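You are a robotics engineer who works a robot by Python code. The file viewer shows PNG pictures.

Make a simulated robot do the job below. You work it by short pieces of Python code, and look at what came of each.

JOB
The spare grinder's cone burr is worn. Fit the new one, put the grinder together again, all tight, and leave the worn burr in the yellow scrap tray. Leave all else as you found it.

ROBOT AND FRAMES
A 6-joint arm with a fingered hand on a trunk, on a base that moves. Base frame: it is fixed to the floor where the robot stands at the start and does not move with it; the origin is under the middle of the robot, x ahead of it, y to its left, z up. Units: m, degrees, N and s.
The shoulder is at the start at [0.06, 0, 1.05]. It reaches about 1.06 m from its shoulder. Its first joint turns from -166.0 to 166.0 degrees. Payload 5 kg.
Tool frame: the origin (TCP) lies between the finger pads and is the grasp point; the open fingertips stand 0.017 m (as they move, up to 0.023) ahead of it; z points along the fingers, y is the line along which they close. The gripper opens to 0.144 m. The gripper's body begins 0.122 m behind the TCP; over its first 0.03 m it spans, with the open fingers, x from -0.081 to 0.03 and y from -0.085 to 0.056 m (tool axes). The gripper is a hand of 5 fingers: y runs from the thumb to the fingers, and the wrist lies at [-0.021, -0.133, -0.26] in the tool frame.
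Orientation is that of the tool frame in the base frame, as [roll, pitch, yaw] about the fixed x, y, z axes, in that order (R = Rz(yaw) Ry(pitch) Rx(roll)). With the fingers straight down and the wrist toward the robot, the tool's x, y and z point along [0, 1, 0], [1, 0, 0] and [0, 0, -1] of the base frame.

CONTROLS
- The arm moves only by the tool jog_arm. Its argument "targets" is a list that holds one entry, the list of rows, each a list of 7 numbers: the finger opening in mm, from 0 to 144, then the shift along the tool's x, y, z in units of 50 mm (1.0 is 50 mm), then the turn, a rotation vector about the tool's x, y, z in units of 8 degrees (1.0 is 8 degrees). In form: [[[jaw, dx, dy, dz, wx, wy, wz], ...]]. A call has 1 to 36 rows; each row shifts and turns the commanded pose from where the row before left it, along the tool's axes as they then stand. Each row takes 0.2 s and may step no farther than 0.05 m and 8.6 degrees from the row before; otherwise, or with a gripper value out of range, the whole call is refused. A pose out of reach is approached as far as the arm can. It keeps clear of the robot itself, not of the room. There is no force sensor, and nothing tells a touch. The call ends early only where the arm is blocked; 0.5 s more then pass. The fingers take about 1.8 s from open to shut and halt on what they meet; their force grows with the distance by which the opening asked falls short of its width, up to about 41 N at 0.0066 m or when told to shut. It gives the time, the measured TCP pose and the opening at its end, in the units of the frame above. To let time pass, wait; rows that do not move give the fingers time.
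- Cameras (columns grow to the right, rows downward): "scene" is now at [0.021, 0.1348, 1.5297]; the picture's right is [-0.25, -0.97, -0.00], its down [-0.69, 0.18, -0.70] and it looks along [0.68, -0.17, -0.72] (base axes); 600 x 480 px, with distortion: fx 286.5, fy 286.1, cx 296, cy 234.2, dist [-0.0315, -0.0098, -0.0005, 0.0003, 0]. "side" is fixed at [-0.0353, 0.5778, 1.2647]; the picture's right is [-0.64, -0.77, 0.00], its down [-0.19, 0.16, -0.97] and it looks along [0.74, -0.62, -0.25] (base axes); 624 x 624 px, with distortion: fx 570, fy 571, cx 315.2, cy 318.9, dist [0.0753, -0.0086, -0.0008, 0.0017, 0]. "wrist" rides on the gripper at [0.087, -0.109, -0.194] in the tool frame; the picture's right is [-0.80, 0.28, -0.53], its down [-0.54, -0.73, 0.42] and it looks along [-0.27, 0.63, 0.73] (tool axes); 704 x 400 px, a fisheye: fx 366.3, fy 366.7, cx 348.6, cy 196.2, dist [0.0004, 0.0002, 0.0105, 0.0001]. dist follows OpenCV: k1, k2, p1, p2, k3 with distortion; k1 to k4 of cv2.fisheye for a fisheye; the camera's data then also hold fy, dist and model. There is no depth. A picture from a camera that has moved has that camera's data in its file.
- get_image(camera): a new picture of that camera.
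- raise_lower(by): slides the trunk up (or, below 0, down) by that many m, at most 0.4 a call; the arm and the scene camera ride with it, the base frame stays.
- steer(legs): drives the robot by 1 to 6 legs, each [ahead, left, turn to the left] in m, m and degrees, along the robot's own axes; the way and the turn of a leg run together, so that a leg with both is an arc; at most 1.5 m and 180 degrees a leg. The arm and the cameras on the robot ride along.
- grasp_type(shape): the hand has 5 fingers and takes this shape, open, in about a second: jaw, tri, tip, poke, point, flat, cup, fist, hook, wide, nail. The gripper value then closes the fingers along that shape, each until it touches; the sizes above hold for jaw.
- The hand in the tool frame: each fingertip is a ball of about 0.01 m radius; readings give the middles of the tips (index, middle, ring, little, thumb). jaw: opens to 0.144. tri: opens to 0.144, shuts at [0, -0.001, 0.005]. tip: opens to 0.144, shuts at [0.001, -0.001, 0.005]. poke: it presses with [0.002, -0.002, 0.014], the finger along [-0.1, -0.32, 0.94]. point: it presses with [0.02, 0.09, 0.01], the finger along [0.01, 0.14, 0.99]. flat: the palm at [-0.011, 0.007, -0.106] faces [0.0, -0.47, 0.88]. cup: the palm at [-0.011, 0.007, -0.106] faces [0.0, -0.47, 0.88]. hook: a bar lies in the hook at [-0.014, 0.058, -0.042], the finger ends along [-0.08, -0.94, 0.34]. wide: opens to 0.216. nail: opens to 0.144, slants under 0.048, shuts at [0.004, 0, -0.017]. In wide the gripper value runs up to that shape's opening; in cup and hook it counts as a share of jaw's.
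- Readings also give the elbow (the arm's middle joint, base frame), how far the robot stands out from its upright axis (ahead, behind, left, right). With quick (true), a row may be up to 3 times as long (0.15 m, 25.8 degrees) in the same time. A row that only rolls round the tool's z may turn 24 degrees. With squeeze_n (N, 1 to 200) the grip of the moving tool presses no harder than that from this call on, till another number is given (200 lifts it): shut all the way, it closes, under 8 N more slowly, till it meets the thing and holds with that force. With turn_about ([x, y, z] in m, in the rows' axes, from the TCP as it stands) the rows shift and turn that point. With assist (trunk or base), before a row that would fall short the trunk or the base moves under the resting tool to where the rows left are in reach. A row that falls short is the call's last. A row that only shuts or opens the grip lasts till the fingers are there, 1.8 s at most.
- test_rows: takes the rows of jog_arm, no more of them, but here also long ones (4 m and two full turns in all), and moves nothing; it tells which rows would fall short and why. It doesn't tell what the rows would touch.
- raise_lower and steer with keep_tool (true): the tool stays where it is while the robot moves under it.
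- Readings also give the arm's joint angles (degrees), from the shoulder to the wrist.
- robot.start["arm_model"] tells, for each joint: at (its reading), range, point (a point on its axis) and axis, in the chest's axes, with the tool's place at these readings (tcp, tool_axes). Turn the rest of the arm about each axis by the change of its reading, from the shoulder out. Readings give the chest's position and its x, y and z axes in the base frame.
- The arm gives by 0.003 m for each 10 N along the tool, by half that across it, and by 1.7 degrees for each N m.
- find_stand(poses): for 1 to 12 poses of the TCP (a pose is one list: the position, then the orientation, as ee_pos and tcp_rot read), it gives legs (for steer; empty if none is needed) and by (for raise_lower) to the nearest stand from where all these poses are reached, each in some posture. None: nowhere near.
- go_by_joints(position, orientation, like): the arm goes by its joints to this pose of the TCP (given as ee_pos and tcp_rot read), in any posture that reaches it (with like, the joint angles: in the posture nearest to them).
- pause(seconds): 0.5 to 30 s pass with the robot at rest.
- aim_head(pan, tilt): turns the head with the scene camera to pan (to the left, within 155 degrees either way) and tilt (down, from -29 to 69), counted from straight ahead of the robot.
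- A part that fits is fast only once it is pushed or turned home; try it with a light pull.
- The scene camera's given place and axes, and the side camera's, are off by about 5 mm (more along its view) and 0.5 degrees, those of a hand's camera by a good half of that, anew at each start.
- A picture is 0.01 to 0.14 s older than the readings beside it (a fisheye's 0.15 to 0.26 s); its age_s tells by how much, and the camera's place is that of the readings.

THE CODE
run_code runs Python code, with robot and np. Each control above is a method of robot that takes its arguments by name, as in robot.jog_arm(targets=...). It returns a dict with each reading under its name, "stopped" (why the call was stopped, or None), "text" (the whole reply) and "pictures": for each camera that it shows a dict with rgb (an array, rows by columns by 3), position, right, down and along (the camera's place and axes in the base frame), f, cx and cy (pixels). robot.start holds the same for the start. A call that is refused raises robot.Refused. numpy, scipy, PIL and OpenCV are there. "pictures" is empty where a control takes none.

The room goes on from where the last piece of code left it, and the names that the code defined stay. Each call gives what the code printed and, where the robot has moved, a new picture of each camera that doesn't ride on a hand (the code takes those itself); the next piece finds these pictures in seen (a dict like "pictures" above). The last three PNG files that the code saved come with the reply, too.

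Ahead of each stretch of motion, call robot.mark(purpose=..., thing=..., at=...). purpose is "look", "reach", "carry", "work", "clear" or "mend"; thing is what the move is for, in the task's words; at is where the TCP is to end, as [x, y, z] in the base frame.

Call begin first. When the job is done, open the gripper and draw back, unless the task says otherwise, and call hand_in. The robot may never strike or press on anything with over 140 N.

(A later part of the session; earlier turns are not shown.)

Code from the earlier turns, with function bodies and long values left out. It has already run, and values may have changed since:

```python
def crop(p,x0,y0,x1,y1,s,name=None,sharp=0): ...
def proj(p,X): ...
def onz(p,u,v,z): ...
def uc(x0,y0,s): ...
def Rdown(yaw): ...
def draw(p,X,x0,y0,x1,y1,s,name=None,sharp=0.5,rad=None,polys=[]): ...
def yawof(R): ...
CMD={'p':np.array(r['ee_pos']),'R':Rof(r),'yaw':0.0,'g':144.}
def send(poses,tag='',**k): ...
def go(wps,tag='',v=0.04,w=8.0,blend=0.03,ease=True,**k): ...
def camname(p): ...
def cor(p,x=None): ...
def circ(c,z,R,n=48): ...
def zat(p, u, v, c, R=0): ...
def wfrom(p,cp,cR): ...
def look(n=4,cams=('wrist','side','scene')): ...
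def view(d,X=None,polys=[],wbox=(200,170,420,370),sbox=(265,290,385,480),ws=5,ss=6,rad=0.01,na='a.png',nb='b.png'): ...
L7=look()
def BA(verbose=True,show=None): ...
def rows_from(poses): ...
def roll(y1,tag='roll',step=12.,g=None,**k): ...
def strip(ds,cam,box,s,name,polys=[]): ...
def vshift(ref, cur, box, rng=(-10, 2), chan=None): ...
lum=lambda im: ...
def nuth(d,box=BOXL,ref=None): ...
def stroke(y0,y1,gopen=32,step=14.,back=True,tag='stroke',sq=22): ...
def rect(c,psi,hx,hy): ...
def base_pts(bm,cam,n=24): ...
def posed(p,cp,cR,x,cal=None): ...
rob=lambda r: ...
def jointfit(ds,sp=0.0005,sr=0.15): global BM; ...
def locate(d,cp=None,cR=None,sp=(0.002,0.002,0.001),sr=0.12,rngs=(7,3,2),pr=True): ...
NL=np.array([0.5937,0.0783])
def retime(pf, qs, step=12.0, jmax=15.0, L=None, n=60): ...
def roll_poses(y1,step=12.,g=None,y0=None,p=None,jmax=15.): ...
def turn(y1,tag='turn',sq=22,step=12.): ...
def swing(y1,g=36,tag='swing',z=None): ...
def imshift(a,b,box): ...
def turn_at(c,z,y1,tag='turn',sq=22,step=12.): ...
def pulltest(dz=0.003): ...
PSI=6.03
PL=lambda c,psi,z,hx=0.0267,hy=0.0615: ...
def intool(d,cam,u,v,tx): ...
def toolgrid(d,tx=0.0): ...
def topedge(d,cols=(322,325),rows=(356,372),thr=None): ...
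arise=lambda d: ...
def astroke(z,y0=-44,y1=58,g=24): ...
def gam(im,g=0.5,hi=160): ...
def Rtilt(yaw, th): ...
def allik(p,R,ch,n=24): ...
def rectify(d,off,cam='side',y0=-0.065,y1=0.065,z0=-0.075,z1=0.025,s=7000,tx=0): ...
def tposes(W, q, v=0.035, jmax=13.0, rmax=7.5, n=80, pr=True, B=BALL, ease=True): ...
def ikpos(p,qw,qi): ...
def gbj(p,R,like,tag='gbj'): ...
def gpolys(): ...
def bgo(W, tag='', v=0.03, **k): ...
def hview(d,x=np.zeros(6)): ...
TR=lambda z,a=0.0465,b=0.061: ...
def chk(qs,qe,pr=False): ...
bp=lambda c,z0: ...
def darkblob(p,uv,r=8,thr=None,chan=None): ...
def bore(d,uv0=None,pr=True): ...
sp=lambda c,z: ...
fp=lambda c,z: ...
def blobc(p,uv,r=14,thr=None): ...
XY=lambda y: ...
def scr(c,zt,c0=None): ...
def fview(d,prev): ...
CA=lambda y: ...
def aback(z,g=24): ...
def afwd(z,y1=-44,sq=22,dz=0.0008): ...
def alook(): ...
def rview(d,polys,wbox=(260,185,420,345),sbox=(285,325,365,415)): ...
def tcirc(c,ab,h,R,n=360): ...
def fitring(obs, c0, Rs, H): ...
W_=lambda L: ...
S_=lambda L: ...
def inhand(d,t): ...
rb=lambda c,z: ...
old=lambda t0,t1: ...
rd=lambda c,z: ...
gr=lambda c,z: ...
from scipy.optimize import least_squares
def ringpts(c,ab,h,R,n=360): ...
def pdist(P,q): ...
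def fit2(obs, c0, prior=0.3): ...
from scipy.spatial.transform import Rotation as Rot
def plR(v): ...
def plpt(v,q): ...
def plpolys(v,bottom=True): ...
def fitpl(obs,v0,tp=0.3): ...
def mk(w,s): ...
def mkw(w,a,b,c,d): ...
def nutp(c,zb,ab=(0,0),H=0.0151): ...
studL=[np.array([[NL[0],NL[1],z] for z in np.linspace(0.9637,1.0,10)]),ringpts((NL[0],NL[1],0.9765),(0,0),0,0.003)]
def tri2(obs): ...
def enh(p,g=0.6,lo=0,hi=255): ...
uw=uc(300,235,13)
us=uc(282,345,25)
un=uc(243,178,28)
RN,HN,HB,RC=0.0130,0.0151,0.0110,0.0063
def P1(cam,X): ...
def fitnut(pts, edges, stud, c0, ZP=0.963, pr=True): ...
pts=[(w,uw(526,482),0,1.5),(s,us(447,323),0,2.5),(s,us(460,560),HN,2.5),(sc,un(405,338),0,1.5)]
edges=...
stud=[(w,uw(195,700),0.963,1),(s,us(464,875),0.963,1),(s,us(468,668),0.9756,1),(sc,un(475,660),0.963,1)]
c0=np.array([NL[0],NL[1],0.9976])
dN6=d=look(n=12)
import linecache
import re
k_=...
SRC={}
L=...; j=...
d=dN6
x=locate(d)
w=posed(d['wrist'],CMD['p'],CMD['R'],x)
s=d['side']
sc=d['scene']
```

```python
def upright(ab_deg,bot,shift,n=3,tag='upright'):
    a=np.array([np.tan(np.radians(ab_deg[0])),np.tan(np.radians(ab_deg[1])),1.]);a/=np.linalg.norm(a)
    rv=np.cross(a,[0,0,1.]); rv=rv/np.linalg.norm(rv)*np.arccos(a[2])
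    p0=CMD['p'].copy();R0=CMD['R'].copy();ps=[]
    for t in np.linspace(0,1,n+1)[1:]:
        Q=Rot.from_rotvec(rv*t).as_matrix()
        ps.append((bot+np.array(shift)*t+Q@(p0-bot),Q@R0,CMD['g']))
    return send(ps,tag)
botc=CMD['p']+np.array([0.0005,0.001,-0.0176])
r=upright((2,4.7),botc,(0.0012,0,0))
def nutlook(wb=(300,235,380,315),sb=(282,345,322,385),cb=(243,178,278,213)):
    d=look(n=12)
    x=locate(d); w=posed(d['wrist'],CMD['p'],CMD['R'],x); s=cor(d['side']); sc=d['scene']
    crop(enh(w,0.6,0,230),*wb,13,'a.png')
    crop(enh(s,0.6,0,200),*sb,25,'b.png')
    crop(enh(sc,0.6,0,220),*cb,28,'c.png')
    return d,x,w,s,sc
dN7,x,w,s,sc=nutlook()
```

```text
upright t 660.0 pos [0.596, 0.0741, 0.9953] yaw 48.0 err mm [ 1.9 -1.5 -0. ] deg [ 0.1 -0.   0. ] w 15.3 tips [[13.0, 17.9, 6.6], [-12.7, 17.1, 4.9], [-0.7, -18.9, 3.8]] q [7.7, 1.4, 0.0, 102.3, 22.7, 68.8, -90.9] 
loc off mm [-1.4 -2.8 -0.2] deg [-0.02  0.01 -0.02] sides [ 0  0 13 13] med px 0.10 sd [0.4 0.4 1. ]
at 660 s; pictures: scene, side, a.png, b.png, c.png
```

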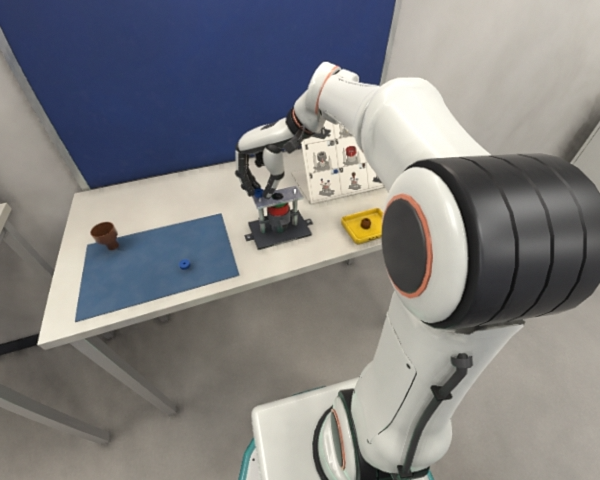

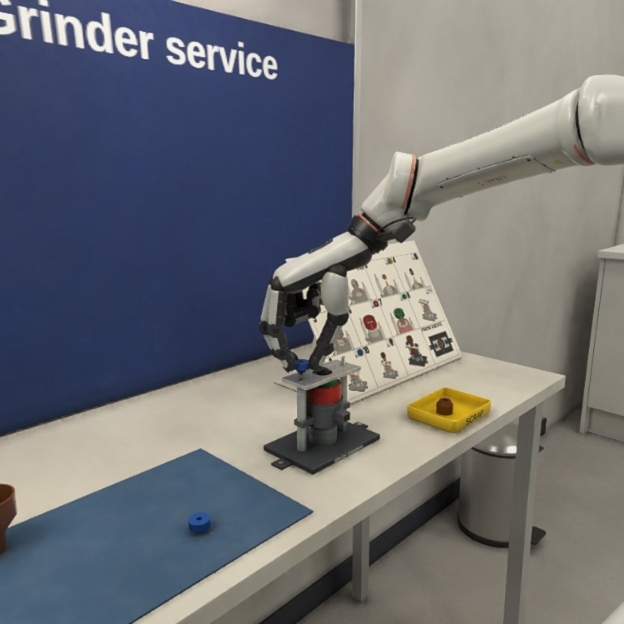

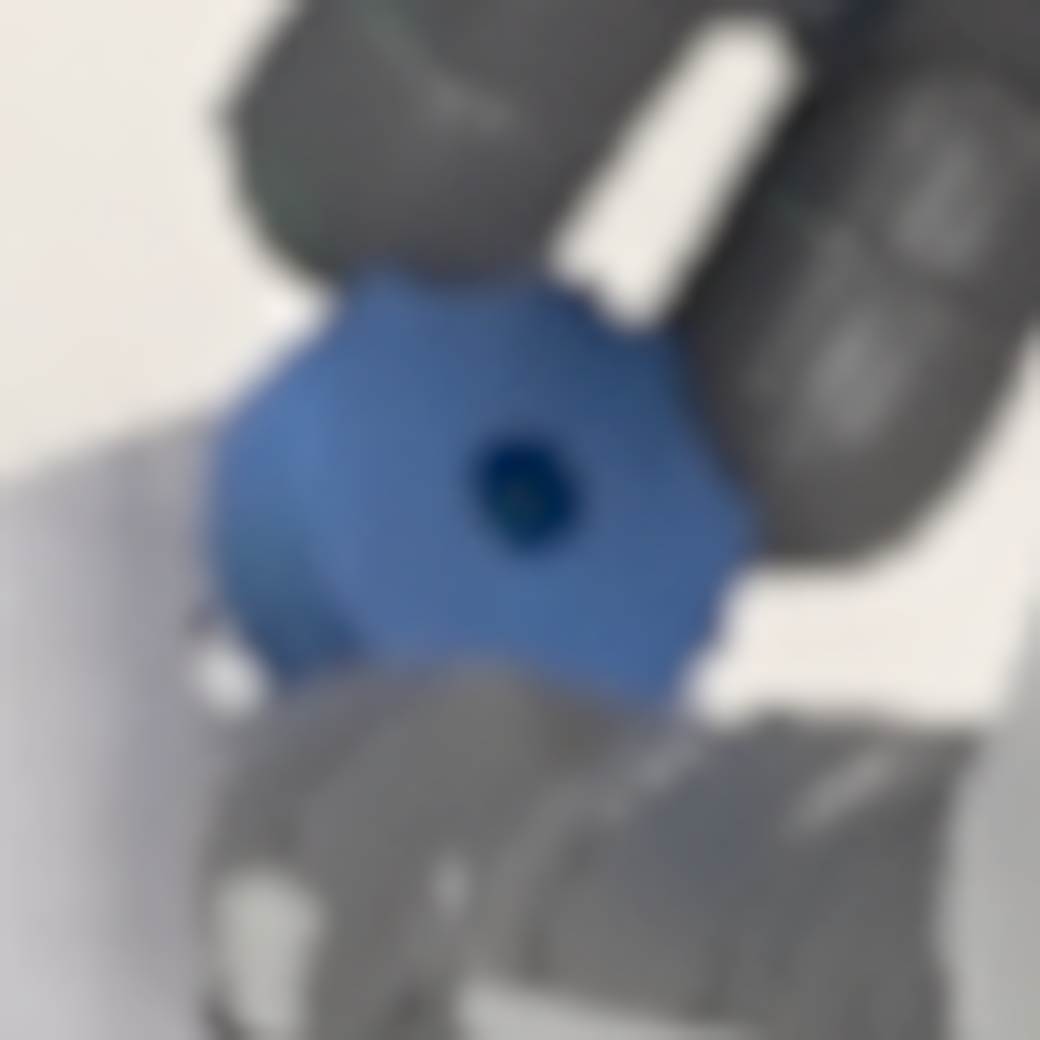

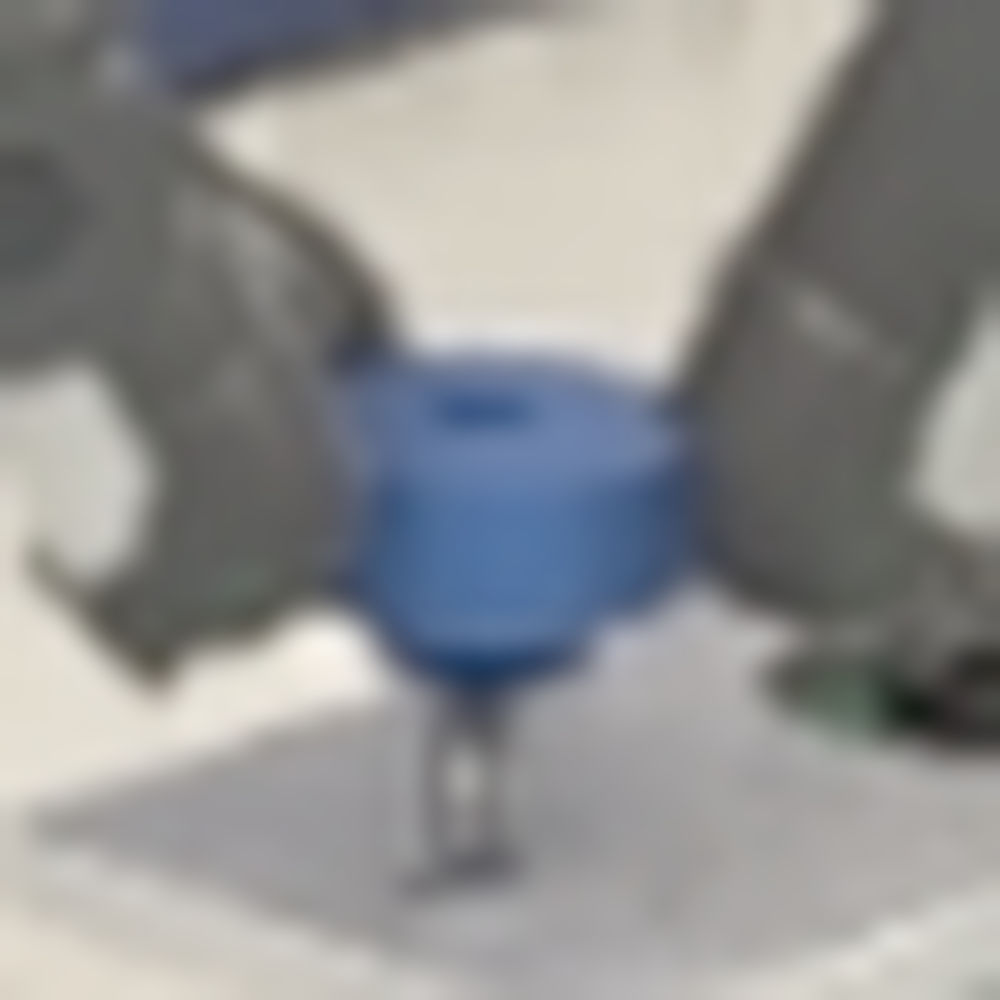

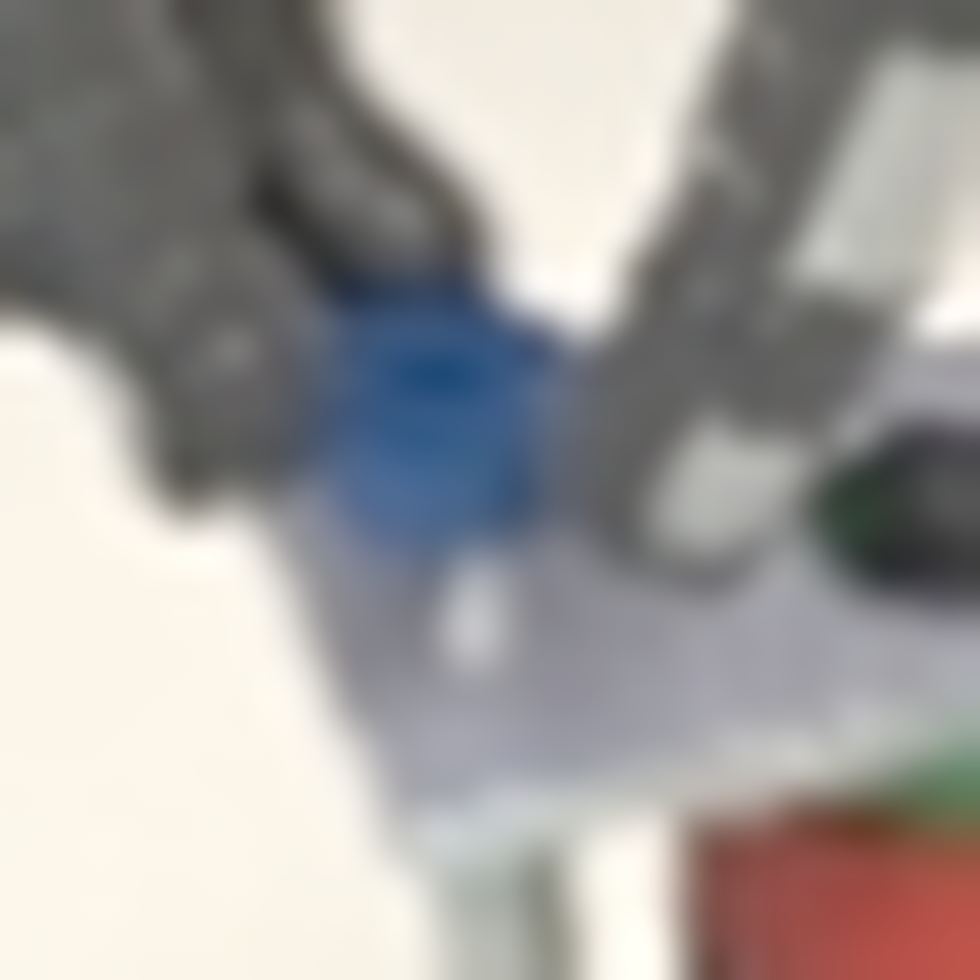

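```python
pts=[(w,uw(526,493),0,1.5),(s,us(484,411),0,2.5),(s,us(487,650),HN,2.5),(sc,un(437,375),0,1.0)]
eds=[(w,W_([(208,520),(228,610),(272,672),(215,455)]),RN,HB,1),(w,W_([(600,303),(735,592),(690,685),(755,530)]),RN,0,1)]
stud=[(w,uw(243,668),0.963,1),(s,us(466,875),0.963,1),(s,us(469,760),0.970,1),(sc,un(475,660),0.963,1)]
c0=np.array([NL[0],NL[1],0.992])
top,ab,bot=fitnut(pts,eds,stud,c0)
print(P1(w,[[NL[0],NL[1],0.963],[NL[0],NL[1],0.992]])*13-np.array([299.54,234.54])*13)
print(P1(s,[[NL[0],NL[1],0.963],[NL[0],NL[1],0.992]])*25-np.array([281.52,344.52])*25)
draw(enh(w,0.6,0,230),np.zeros((0,3)),200,150,460,390,4,'a.png',polys=studL+plpolys([0.5996,0.0316,0.9637,PSI,0,0],False))
```

```text
top off [ 0.4 -0.8] bottom off [ 0.3 -1.4] z bot 0.9773 lean [0.1 2.5] dR -0.5 res [ 0.5  0.2 -1.4 -0.7 -0.6 -0.9  0.7  0.8  0.   0.5  1.4  0.5  0.4  0.3  0.   1.1  0.   0.1 -0.3] dict_values([array([0.8, 2.9]), array([-0.7, -0.8]), array([-2.9, -1.8])])
[[231.9967 630.5689]
 [504.0276 446.9766]]
[[485.2015 892.7604]
 [480.892  434.6953]]
at 660 s; pictures: a.png
```

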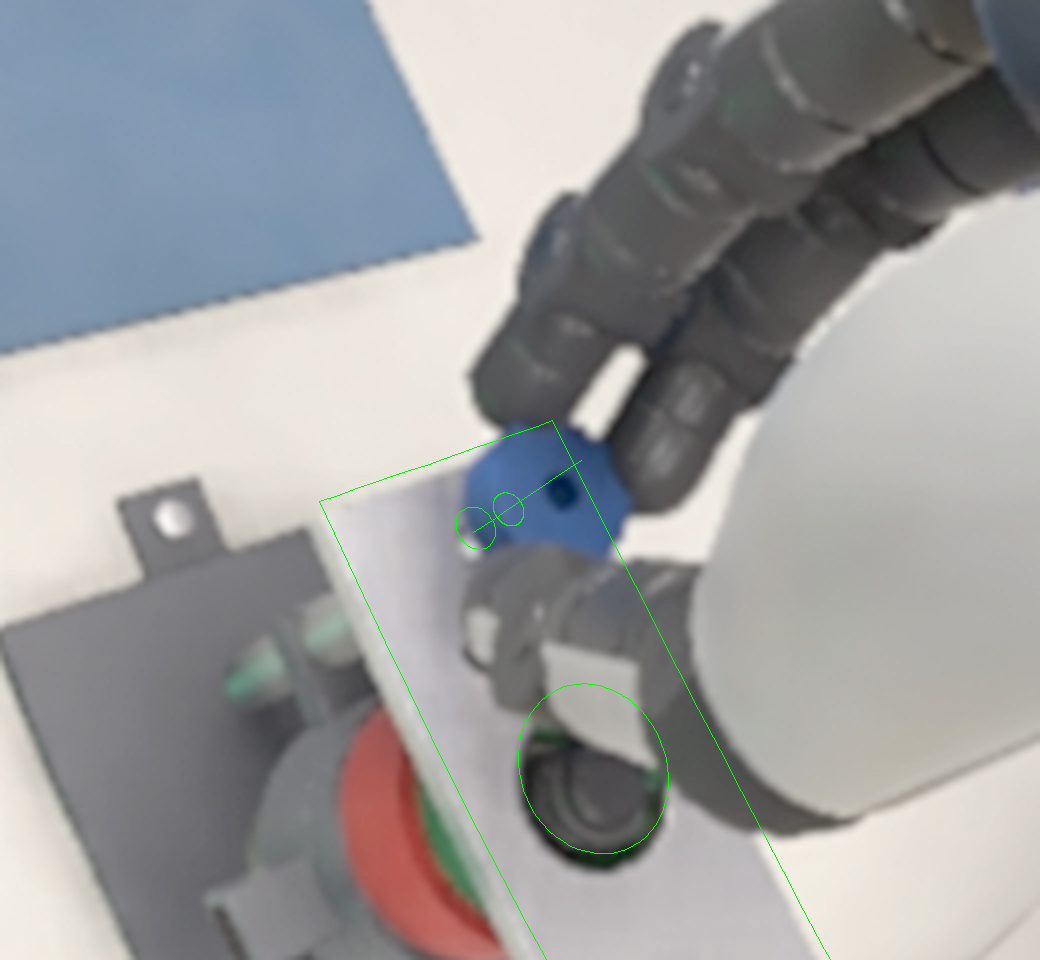

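```python
def shift(dl,step=0.0012,tag='shift',**k):
    ps=[];p=CMD['p'].copy()
    for dv in dl:
        dv=np.array(dv,float);n=max(1,int(np.ceil(np.linalg.norm(dv)/step)))
        ps+=[(p+dv*t,CMD['R'].copy(),CMD['g']) for t in np.linspace(0,1,n+1)[1:]];p=p+dv
    return send(ps,tag,**k)
r=shift([(0,0.0012,0),(0,0,-0.0048)],tag='enter N1')
dN8,x,w,s,sc=nutlook()
```

```text
enter N1 t 661.3 pos [0.5958, 0.0743, 0.9917] yaw 48.0 err mm [ 1.7 -2.5  1.2] deg [0.1 0.1 0.1] w 15.4 tips [[14.0, 18.2, 5.0], [-12.7, 16.5, 4.6], [0.5, -19.5, 4.2]] q [7.5, 1.5, 0.0, 102.8, 22.9, 68.1, -90.9] 
loc off mm [-0.2  0.1 -0. ] deg [ 0.01 -0.   -0.03] sides [ 0  0 14 12] med px 0.15 sd [0.4 0.4 1. ]
at 661 s; pictures: scene, side, a.png, b.png, c.png
```

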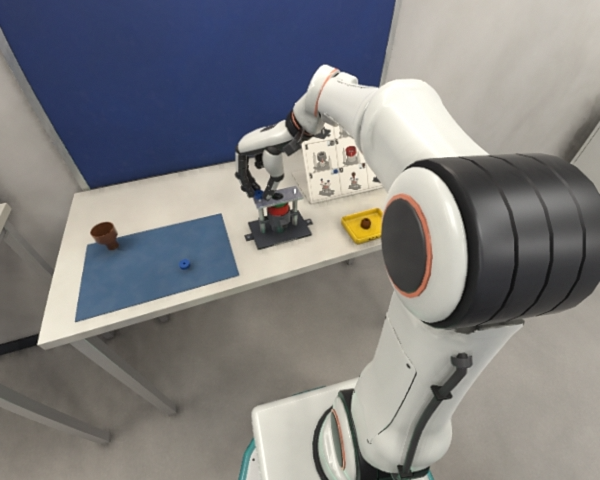

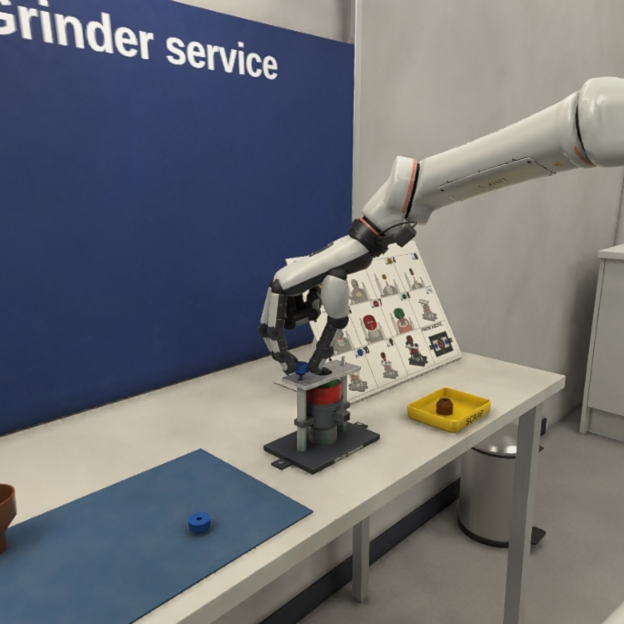

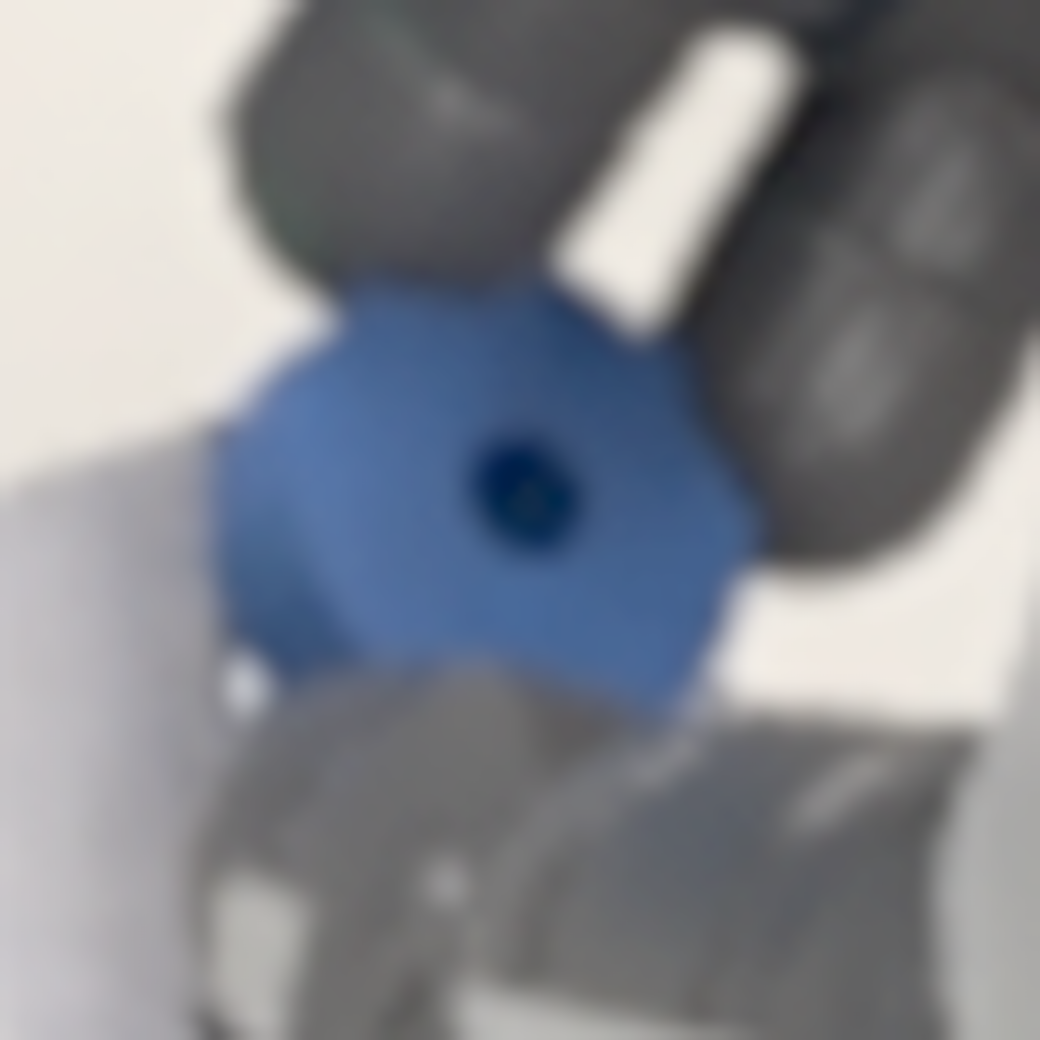

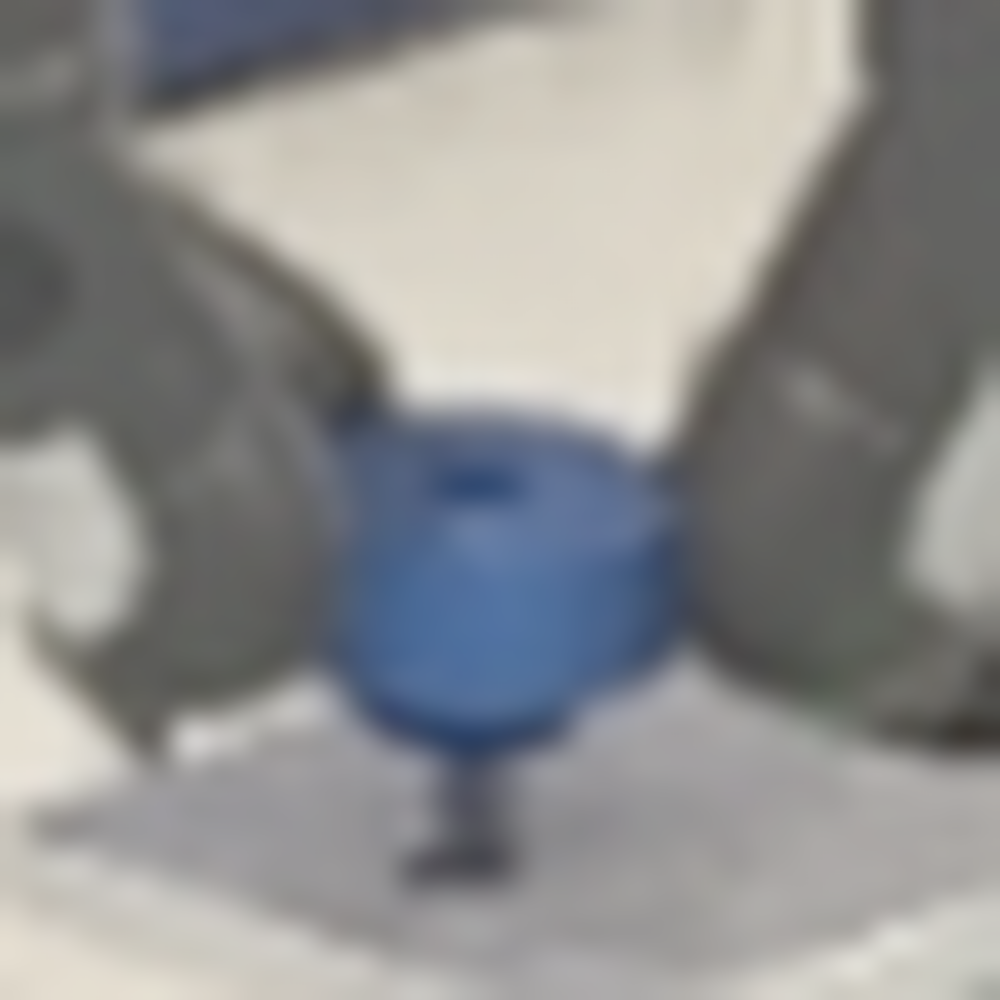

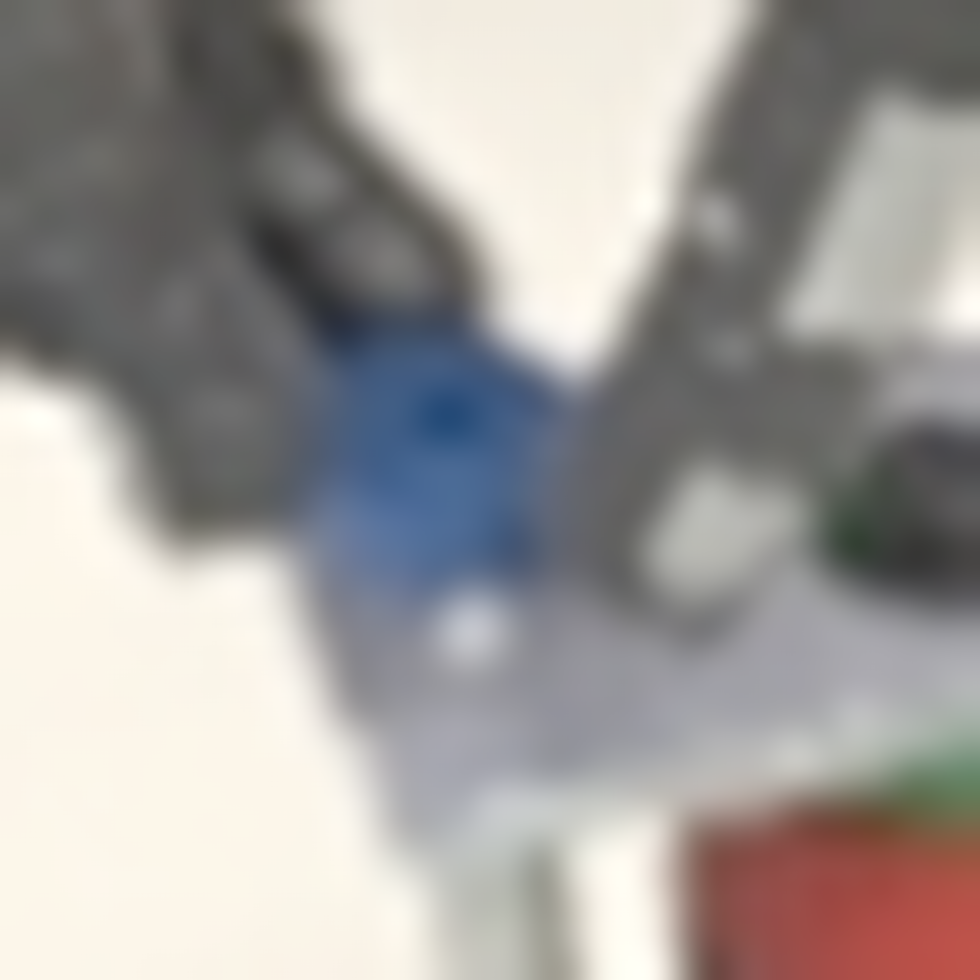

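```python
r=shift([(0,0,-0.0052)],step=0.0015,tag='lower N1')
dN9,x,w,s,sc=nutlook()
print(nuth(dN9))
ko=old(101,102)[0]; print(nuth(ko))
```

```text
lower N1 t 662.3 pos [0.5963, 0.0748, 0.9878] yaw 48.0 err mm [ 2.2 -2.   2.5] deg [0.1 0.1 0.1] w 15.4 tips [[14.0, 18.2, 5.0], [-12.7, 16.5, 4.6], [0.5, -19.5, 4.2]] q [7.5, 1.6, 0.0, 103.1, 23.3, 67.6, -91.1] 
loc off mm [-0.3  0.1 -0. ] deg [ 0.02 -0.   -0.02] sides [ 0  0 14 12] med px 0.19 sd [0.4 0.4 1. ]
rise mm: 4.86 (0.58), 5.55 (0.97)
rise mm: -0.18 (0.67), 12.33 (0.45)
at 662 s; pictures: scene, side, a.png, b.png, c.png
```

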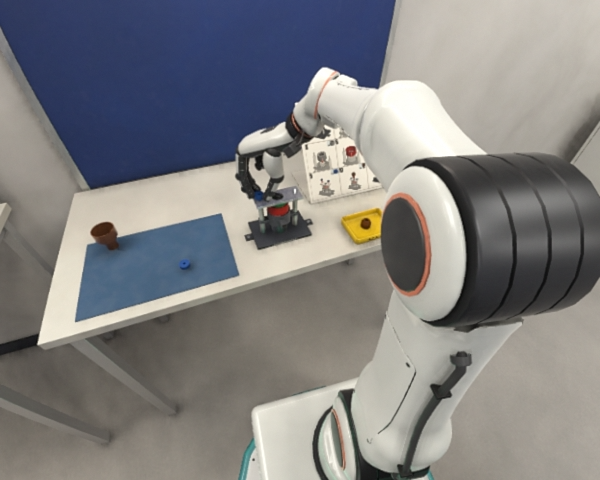

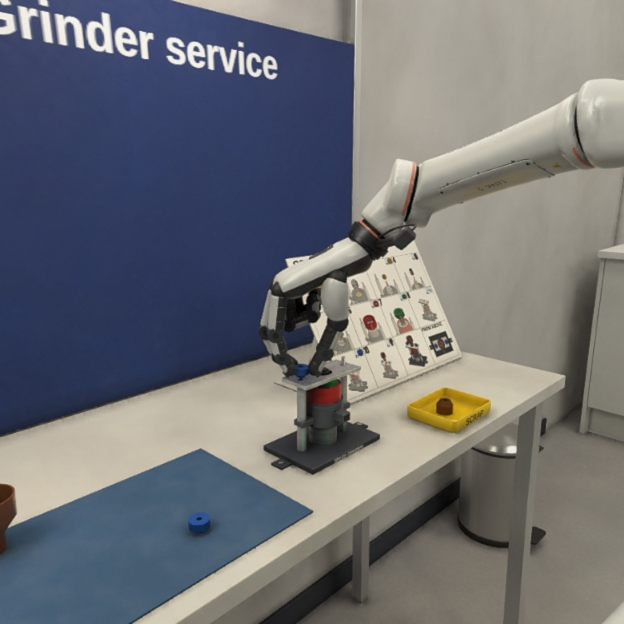

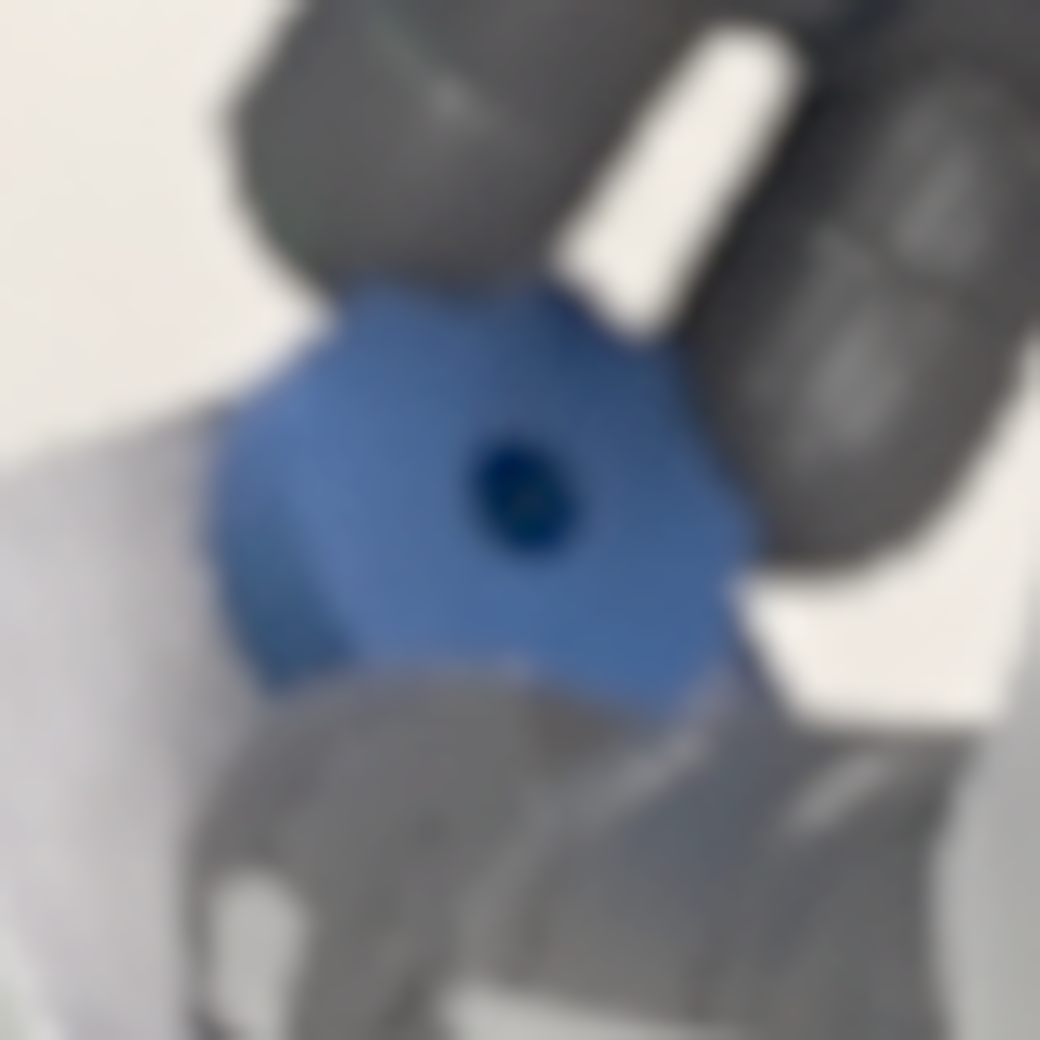

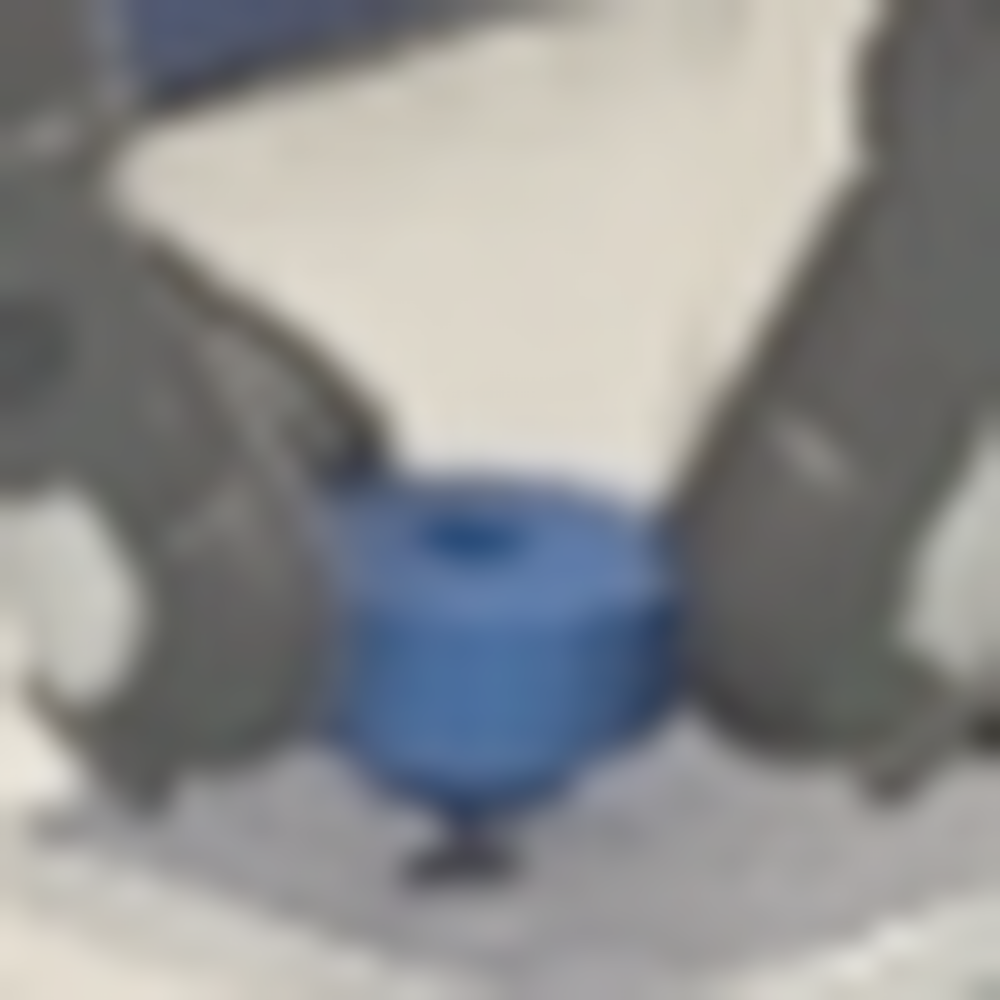

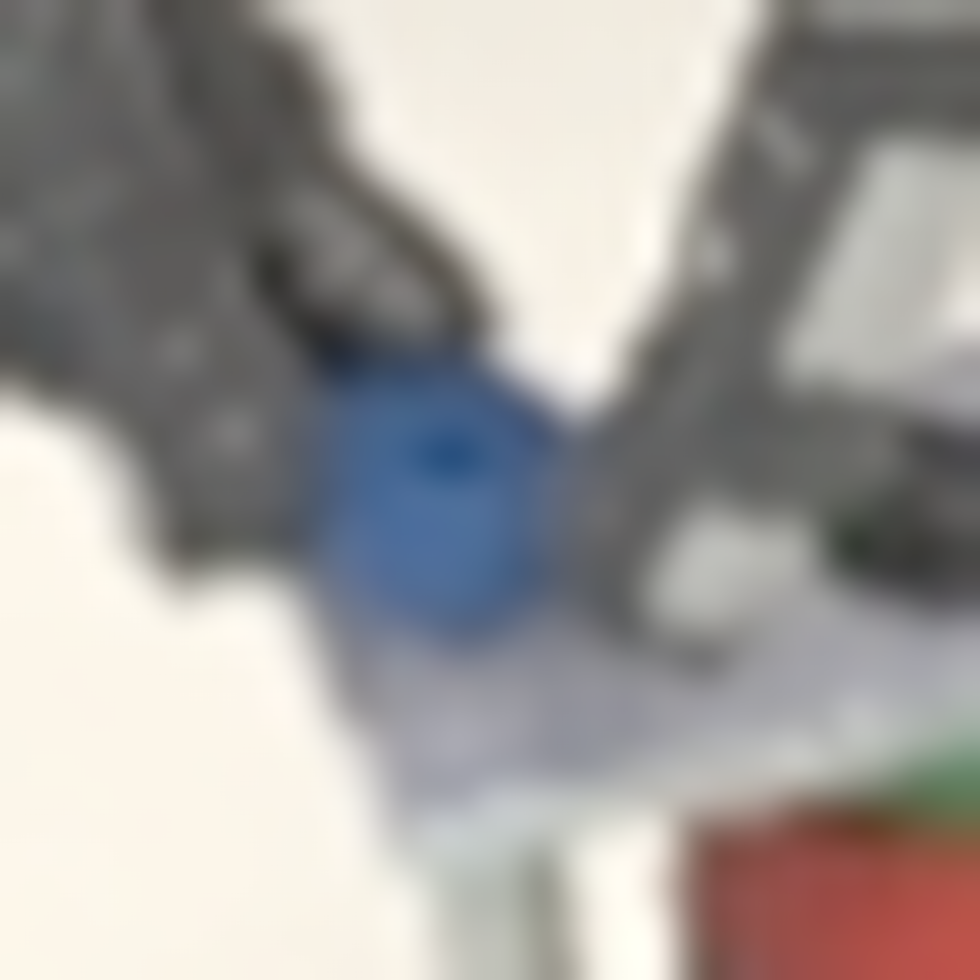

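```python
w0=posed(dN9['wrist'],CMD['p'],CMD['R'],np.zeros(6))
for z in (0.982,0.983,0.9843): print(onz(w0,*uw(524,497),z))
print(CMD['p'],CMD['R'],CMD['yaw'])
def axis_stroke(C,y1,dz0,dz1,g=0,C1=None):
    p0=CMD['p']+[0,0,dz0];R0=CMD['R'].copy();y0=CMD['yaw'];C=np.r_[C[:2],0];C1=C if C1 is None else np.r_[C1[:2],0]
    ys=[yawof(q[1]) for q in roll_poses(y1,11.,g,y0=y0,p=np.r_[C[:2],p0[2]],jmax=14.)]
    ys=np.degrees(np.unwrap(np.radians(ys)))
    ps=[]
    n=max(1,int(np.ceil(abs(dz0)/0.0015)))
    if dz0: ps+=[(CMD['p']+np.array([0,0,dz0*t]),R0,g) for t in np.linspace(0,1,n+1)[1:]]
    for y in ys:
        t=(y-y0)/(y1-y0);Q=Rot.from_euler('z',y-y0,degrees=True).as_matrix()
        ps.append((C+(C1-C)*t+Q@(p0-C)+[0,0,dz1*t],Q@R0,g))
    return ps,ys
ps,ys=axis_stroke(NL,-105,-0.003,-0.0005)
print(len(ps),np.round(ys,0))
print(robot.test_rows(targets=[rows_from(ps)])['text'])
```

```text
[0.5953 0.0796 0.982 ]
[0.5945 0.0794 0.983 ]
[0.5935 0.0791 0.9843]
[0.5941 0.0768 0.9853] [[-0.7436  0.6677  0.0348]
 [ 0.6679  0.7397  0.0819]
 [ 0.0289  0.0841 -0.996 ]] 48.0
20 [  43.   34.   26.   19.   12.    6.   -1.   -8.  -16.  -26.  -37.  -47.  -58.  -68.  -79.  -89. -100. -105.]
every row is in reach
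fingertips at the last pose, as now bent (base frame): [[0.602, 0.057, 0.98], [0.578, 0.066, 0.979], [0.561, 0.102, 1.074], [0.546, 0.109, 1.08], [0.6, 0.097, 0.977]]
at 662 s; pictures: scene, side
```

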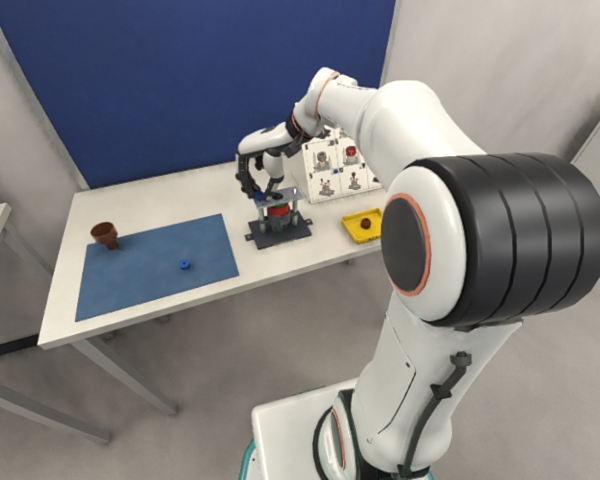

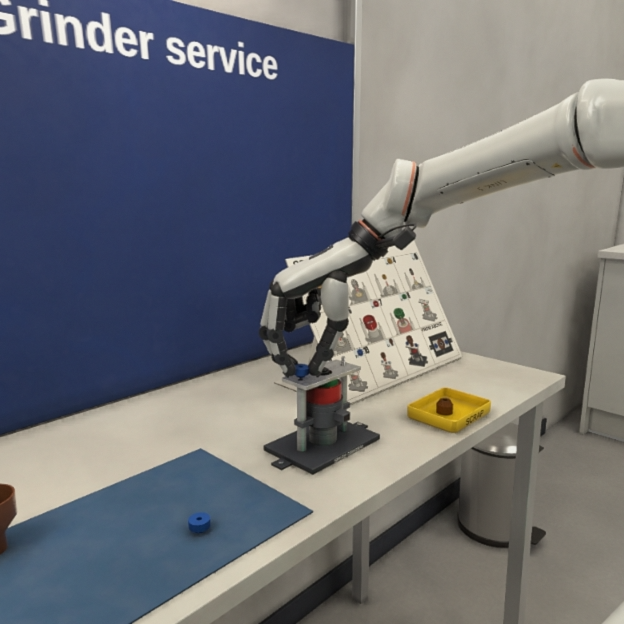

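```python
robot.mark(purpose="work",thing="left blue nut",at=[NL[0],NL[1],0.9805])
ps,ys=axis_stroke(np.array([0.5939,0.0790]),-105,-0.003,-0.0005,C1=NL)
r=send(ps,'start N1',squeeze_n=20); CMD['yaw']=-105.
dN10=d=look(n=8)
print(nuth(d))
crop(enh(d['wrist'],0.6,0,230),280,215,400,335,8,'a.png')
strip([L7,d],'side',(280,350,325,390),14,'b.png')
```

```text
start N1 t 666.7 pos [0.5945, 0.081, 0.9832] yaw -105.1 err mm [2.  0.8 1.4] deg [ 0.1 -0.1 -0.1] w 16.0 tips [[14.0, 18.2, 5.0], [-12.7, 16.5, 4.6], [-1.5, -19.4, 4.1]] q [-23.3, 24.3, 0.0, 74.4, -84.0, 134.7, 76.7] 
rise mm: 1.50 (0.52), 2.94 (0.95)
at 667 s; pictures: scene, side, a.png, b.png
```

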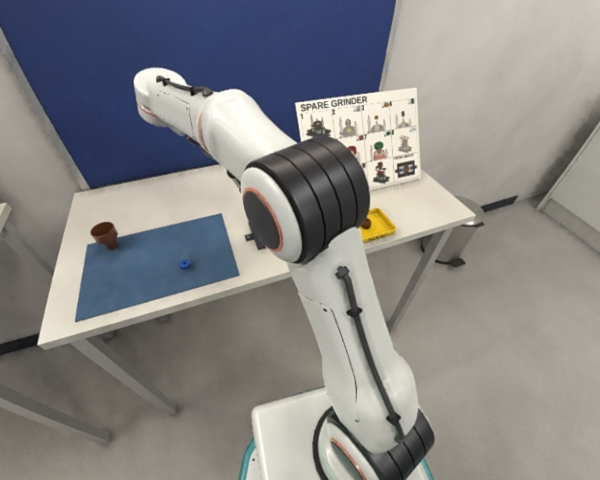

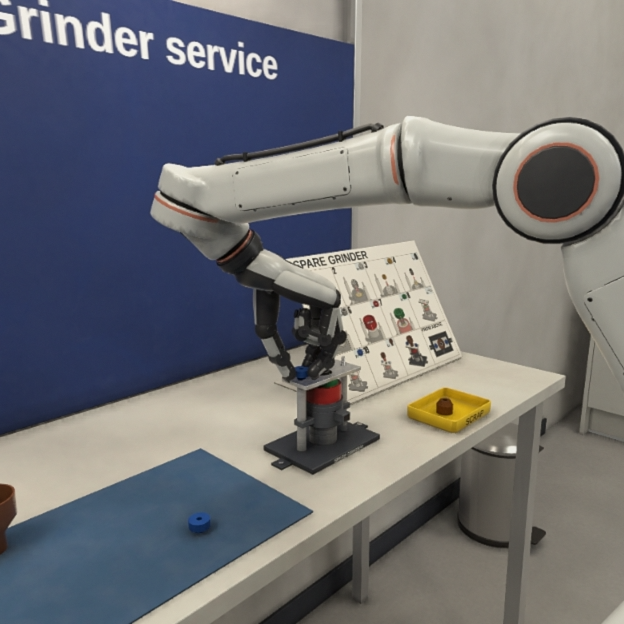

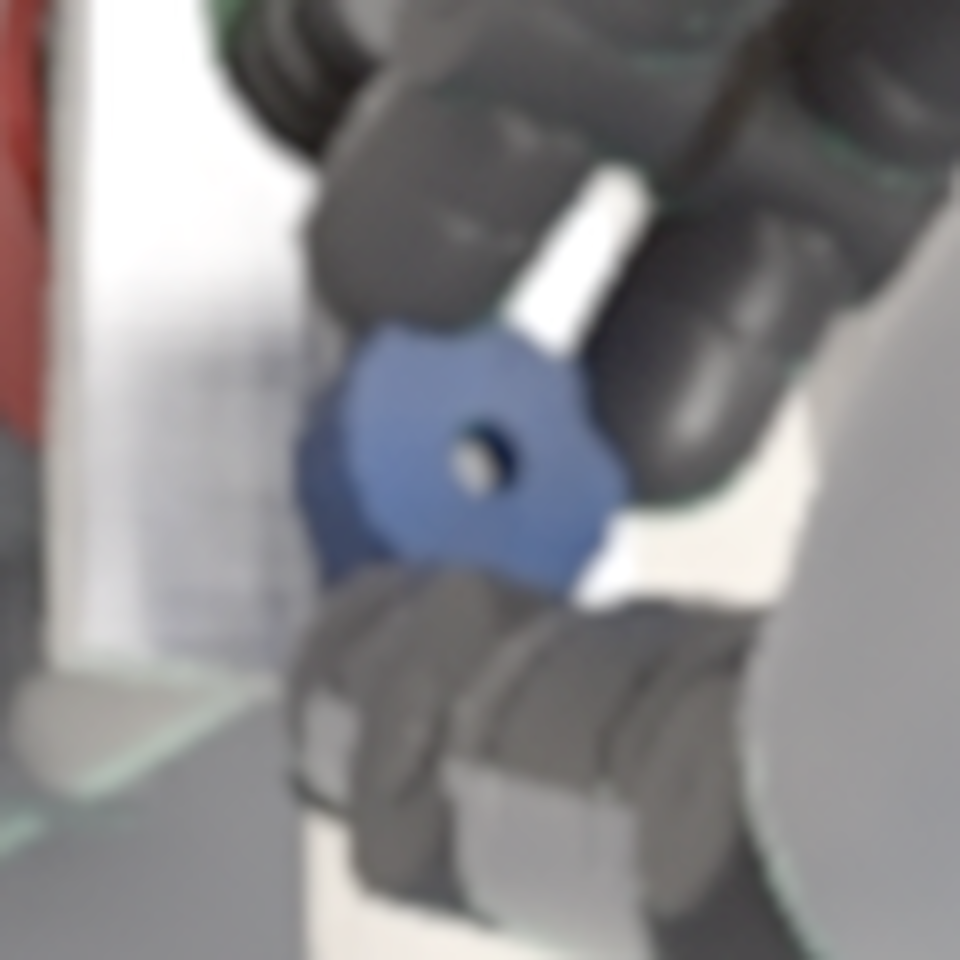

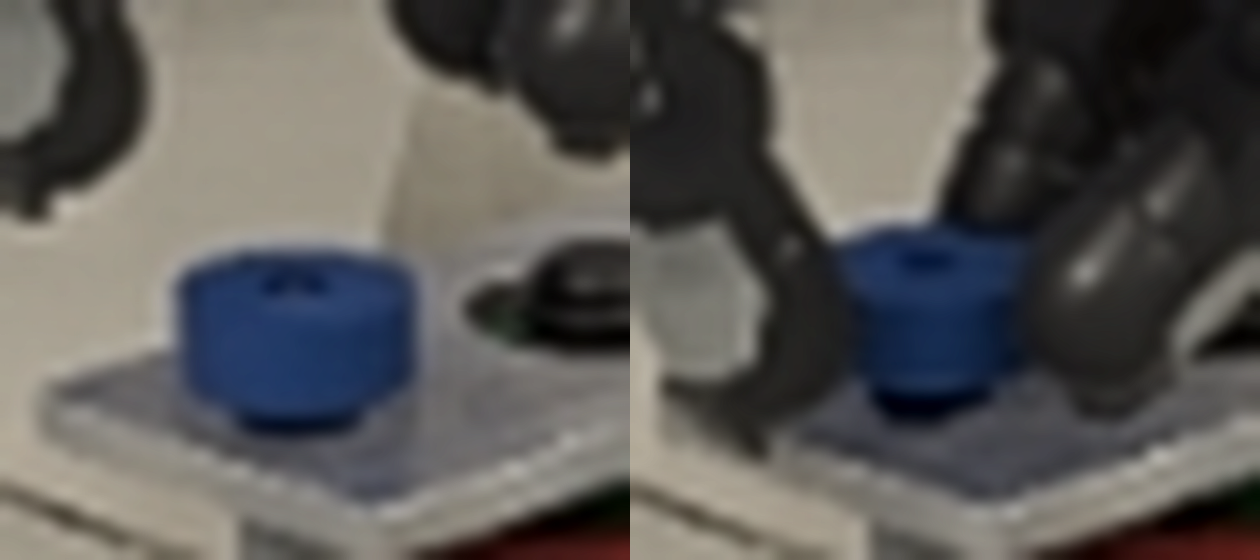

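```python
def back(c,z,y1,g=36):
    p=np.r_[c[:2],z];y0=CMD['yaw']
    ps=[(CMD['p'].copy(),CMD['R'].copy(),g)]
    if not(np.allclose(CMD['R'],Rdown(y0),atol=1e-6) and np.linalg.norm(p-CMD['p'])<1e-6): ps+=[(p,Rdown(y0),g)]
    ps+=roll_poses(y1,12.,g,y0=y0,p=p);CMD['yaw']=y1
    return send(ps,'swing')
def screw(y1,dz=-0.0008,sq=22,step=12.):
    p=CMD['p'].copy();y0=CMD['yaw'];R=CMD['R'].copy()
    ps=[(p,R,0)]
    if dz: p=p+[0,0,dz];ps+=[(p,R,0)]
    ps+=roll_poses(y1,step,0,y0=y0,p=p);CMD['yaw']=y1
    return send(ps,'screw',squeeze_n=sq)
def nshow(ds,box=(280,350,325,390)):
    crop(enh(ds[-1]['wrist'],0.6,0,230),280,215,400,335,6,'a.png')
    strip(ds,'side',box,int(1300/len(ds)/(box[2]-box[0])),'b.png')
r=back(NL,0.9832,105)
dN11=look(n=6,cams=('wrist','side'))
r=screw(-110)
dN12=d=look(n=8,cams=('wrist','side'))
print(nuth(d)); nshow([L7,dN10,d])
```

```text
swing t 672.7 pos [0.5947, 0.0789, 0.9845] yaw 105.0 err mm [1.  0.6 1.3] deg [0.2 0.1 0. ] w 37.1 tips [[12.2, 28.6, 6.0], [-13.3, 28.4, 5.1], [-0.1, -29.3, 3.5]] q [4.5, 23.8, 0.0, 73.4, -4.7, 117.8, -149.7] 
screw t 678.8 pos [0.5959, 0.0776, 0.9832] yaw -110.3 err mm [ 2.2 -0.7  0.8] deg [-0.2 -0.2 -0.3] w 13.0 tips [[12.2, 15.0, 6.1], [-11.9, 14.7, 5.1], [0.5, -21.1, 4.3]] q [-20.5, 24.9, 0.0, 72.1, -80.0, 136.3, 77.0] 
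rise mm: 1.50 (0.83), 2.28 (0.98)
at 679 s; pictures: scene, side, a.png, b.png
```

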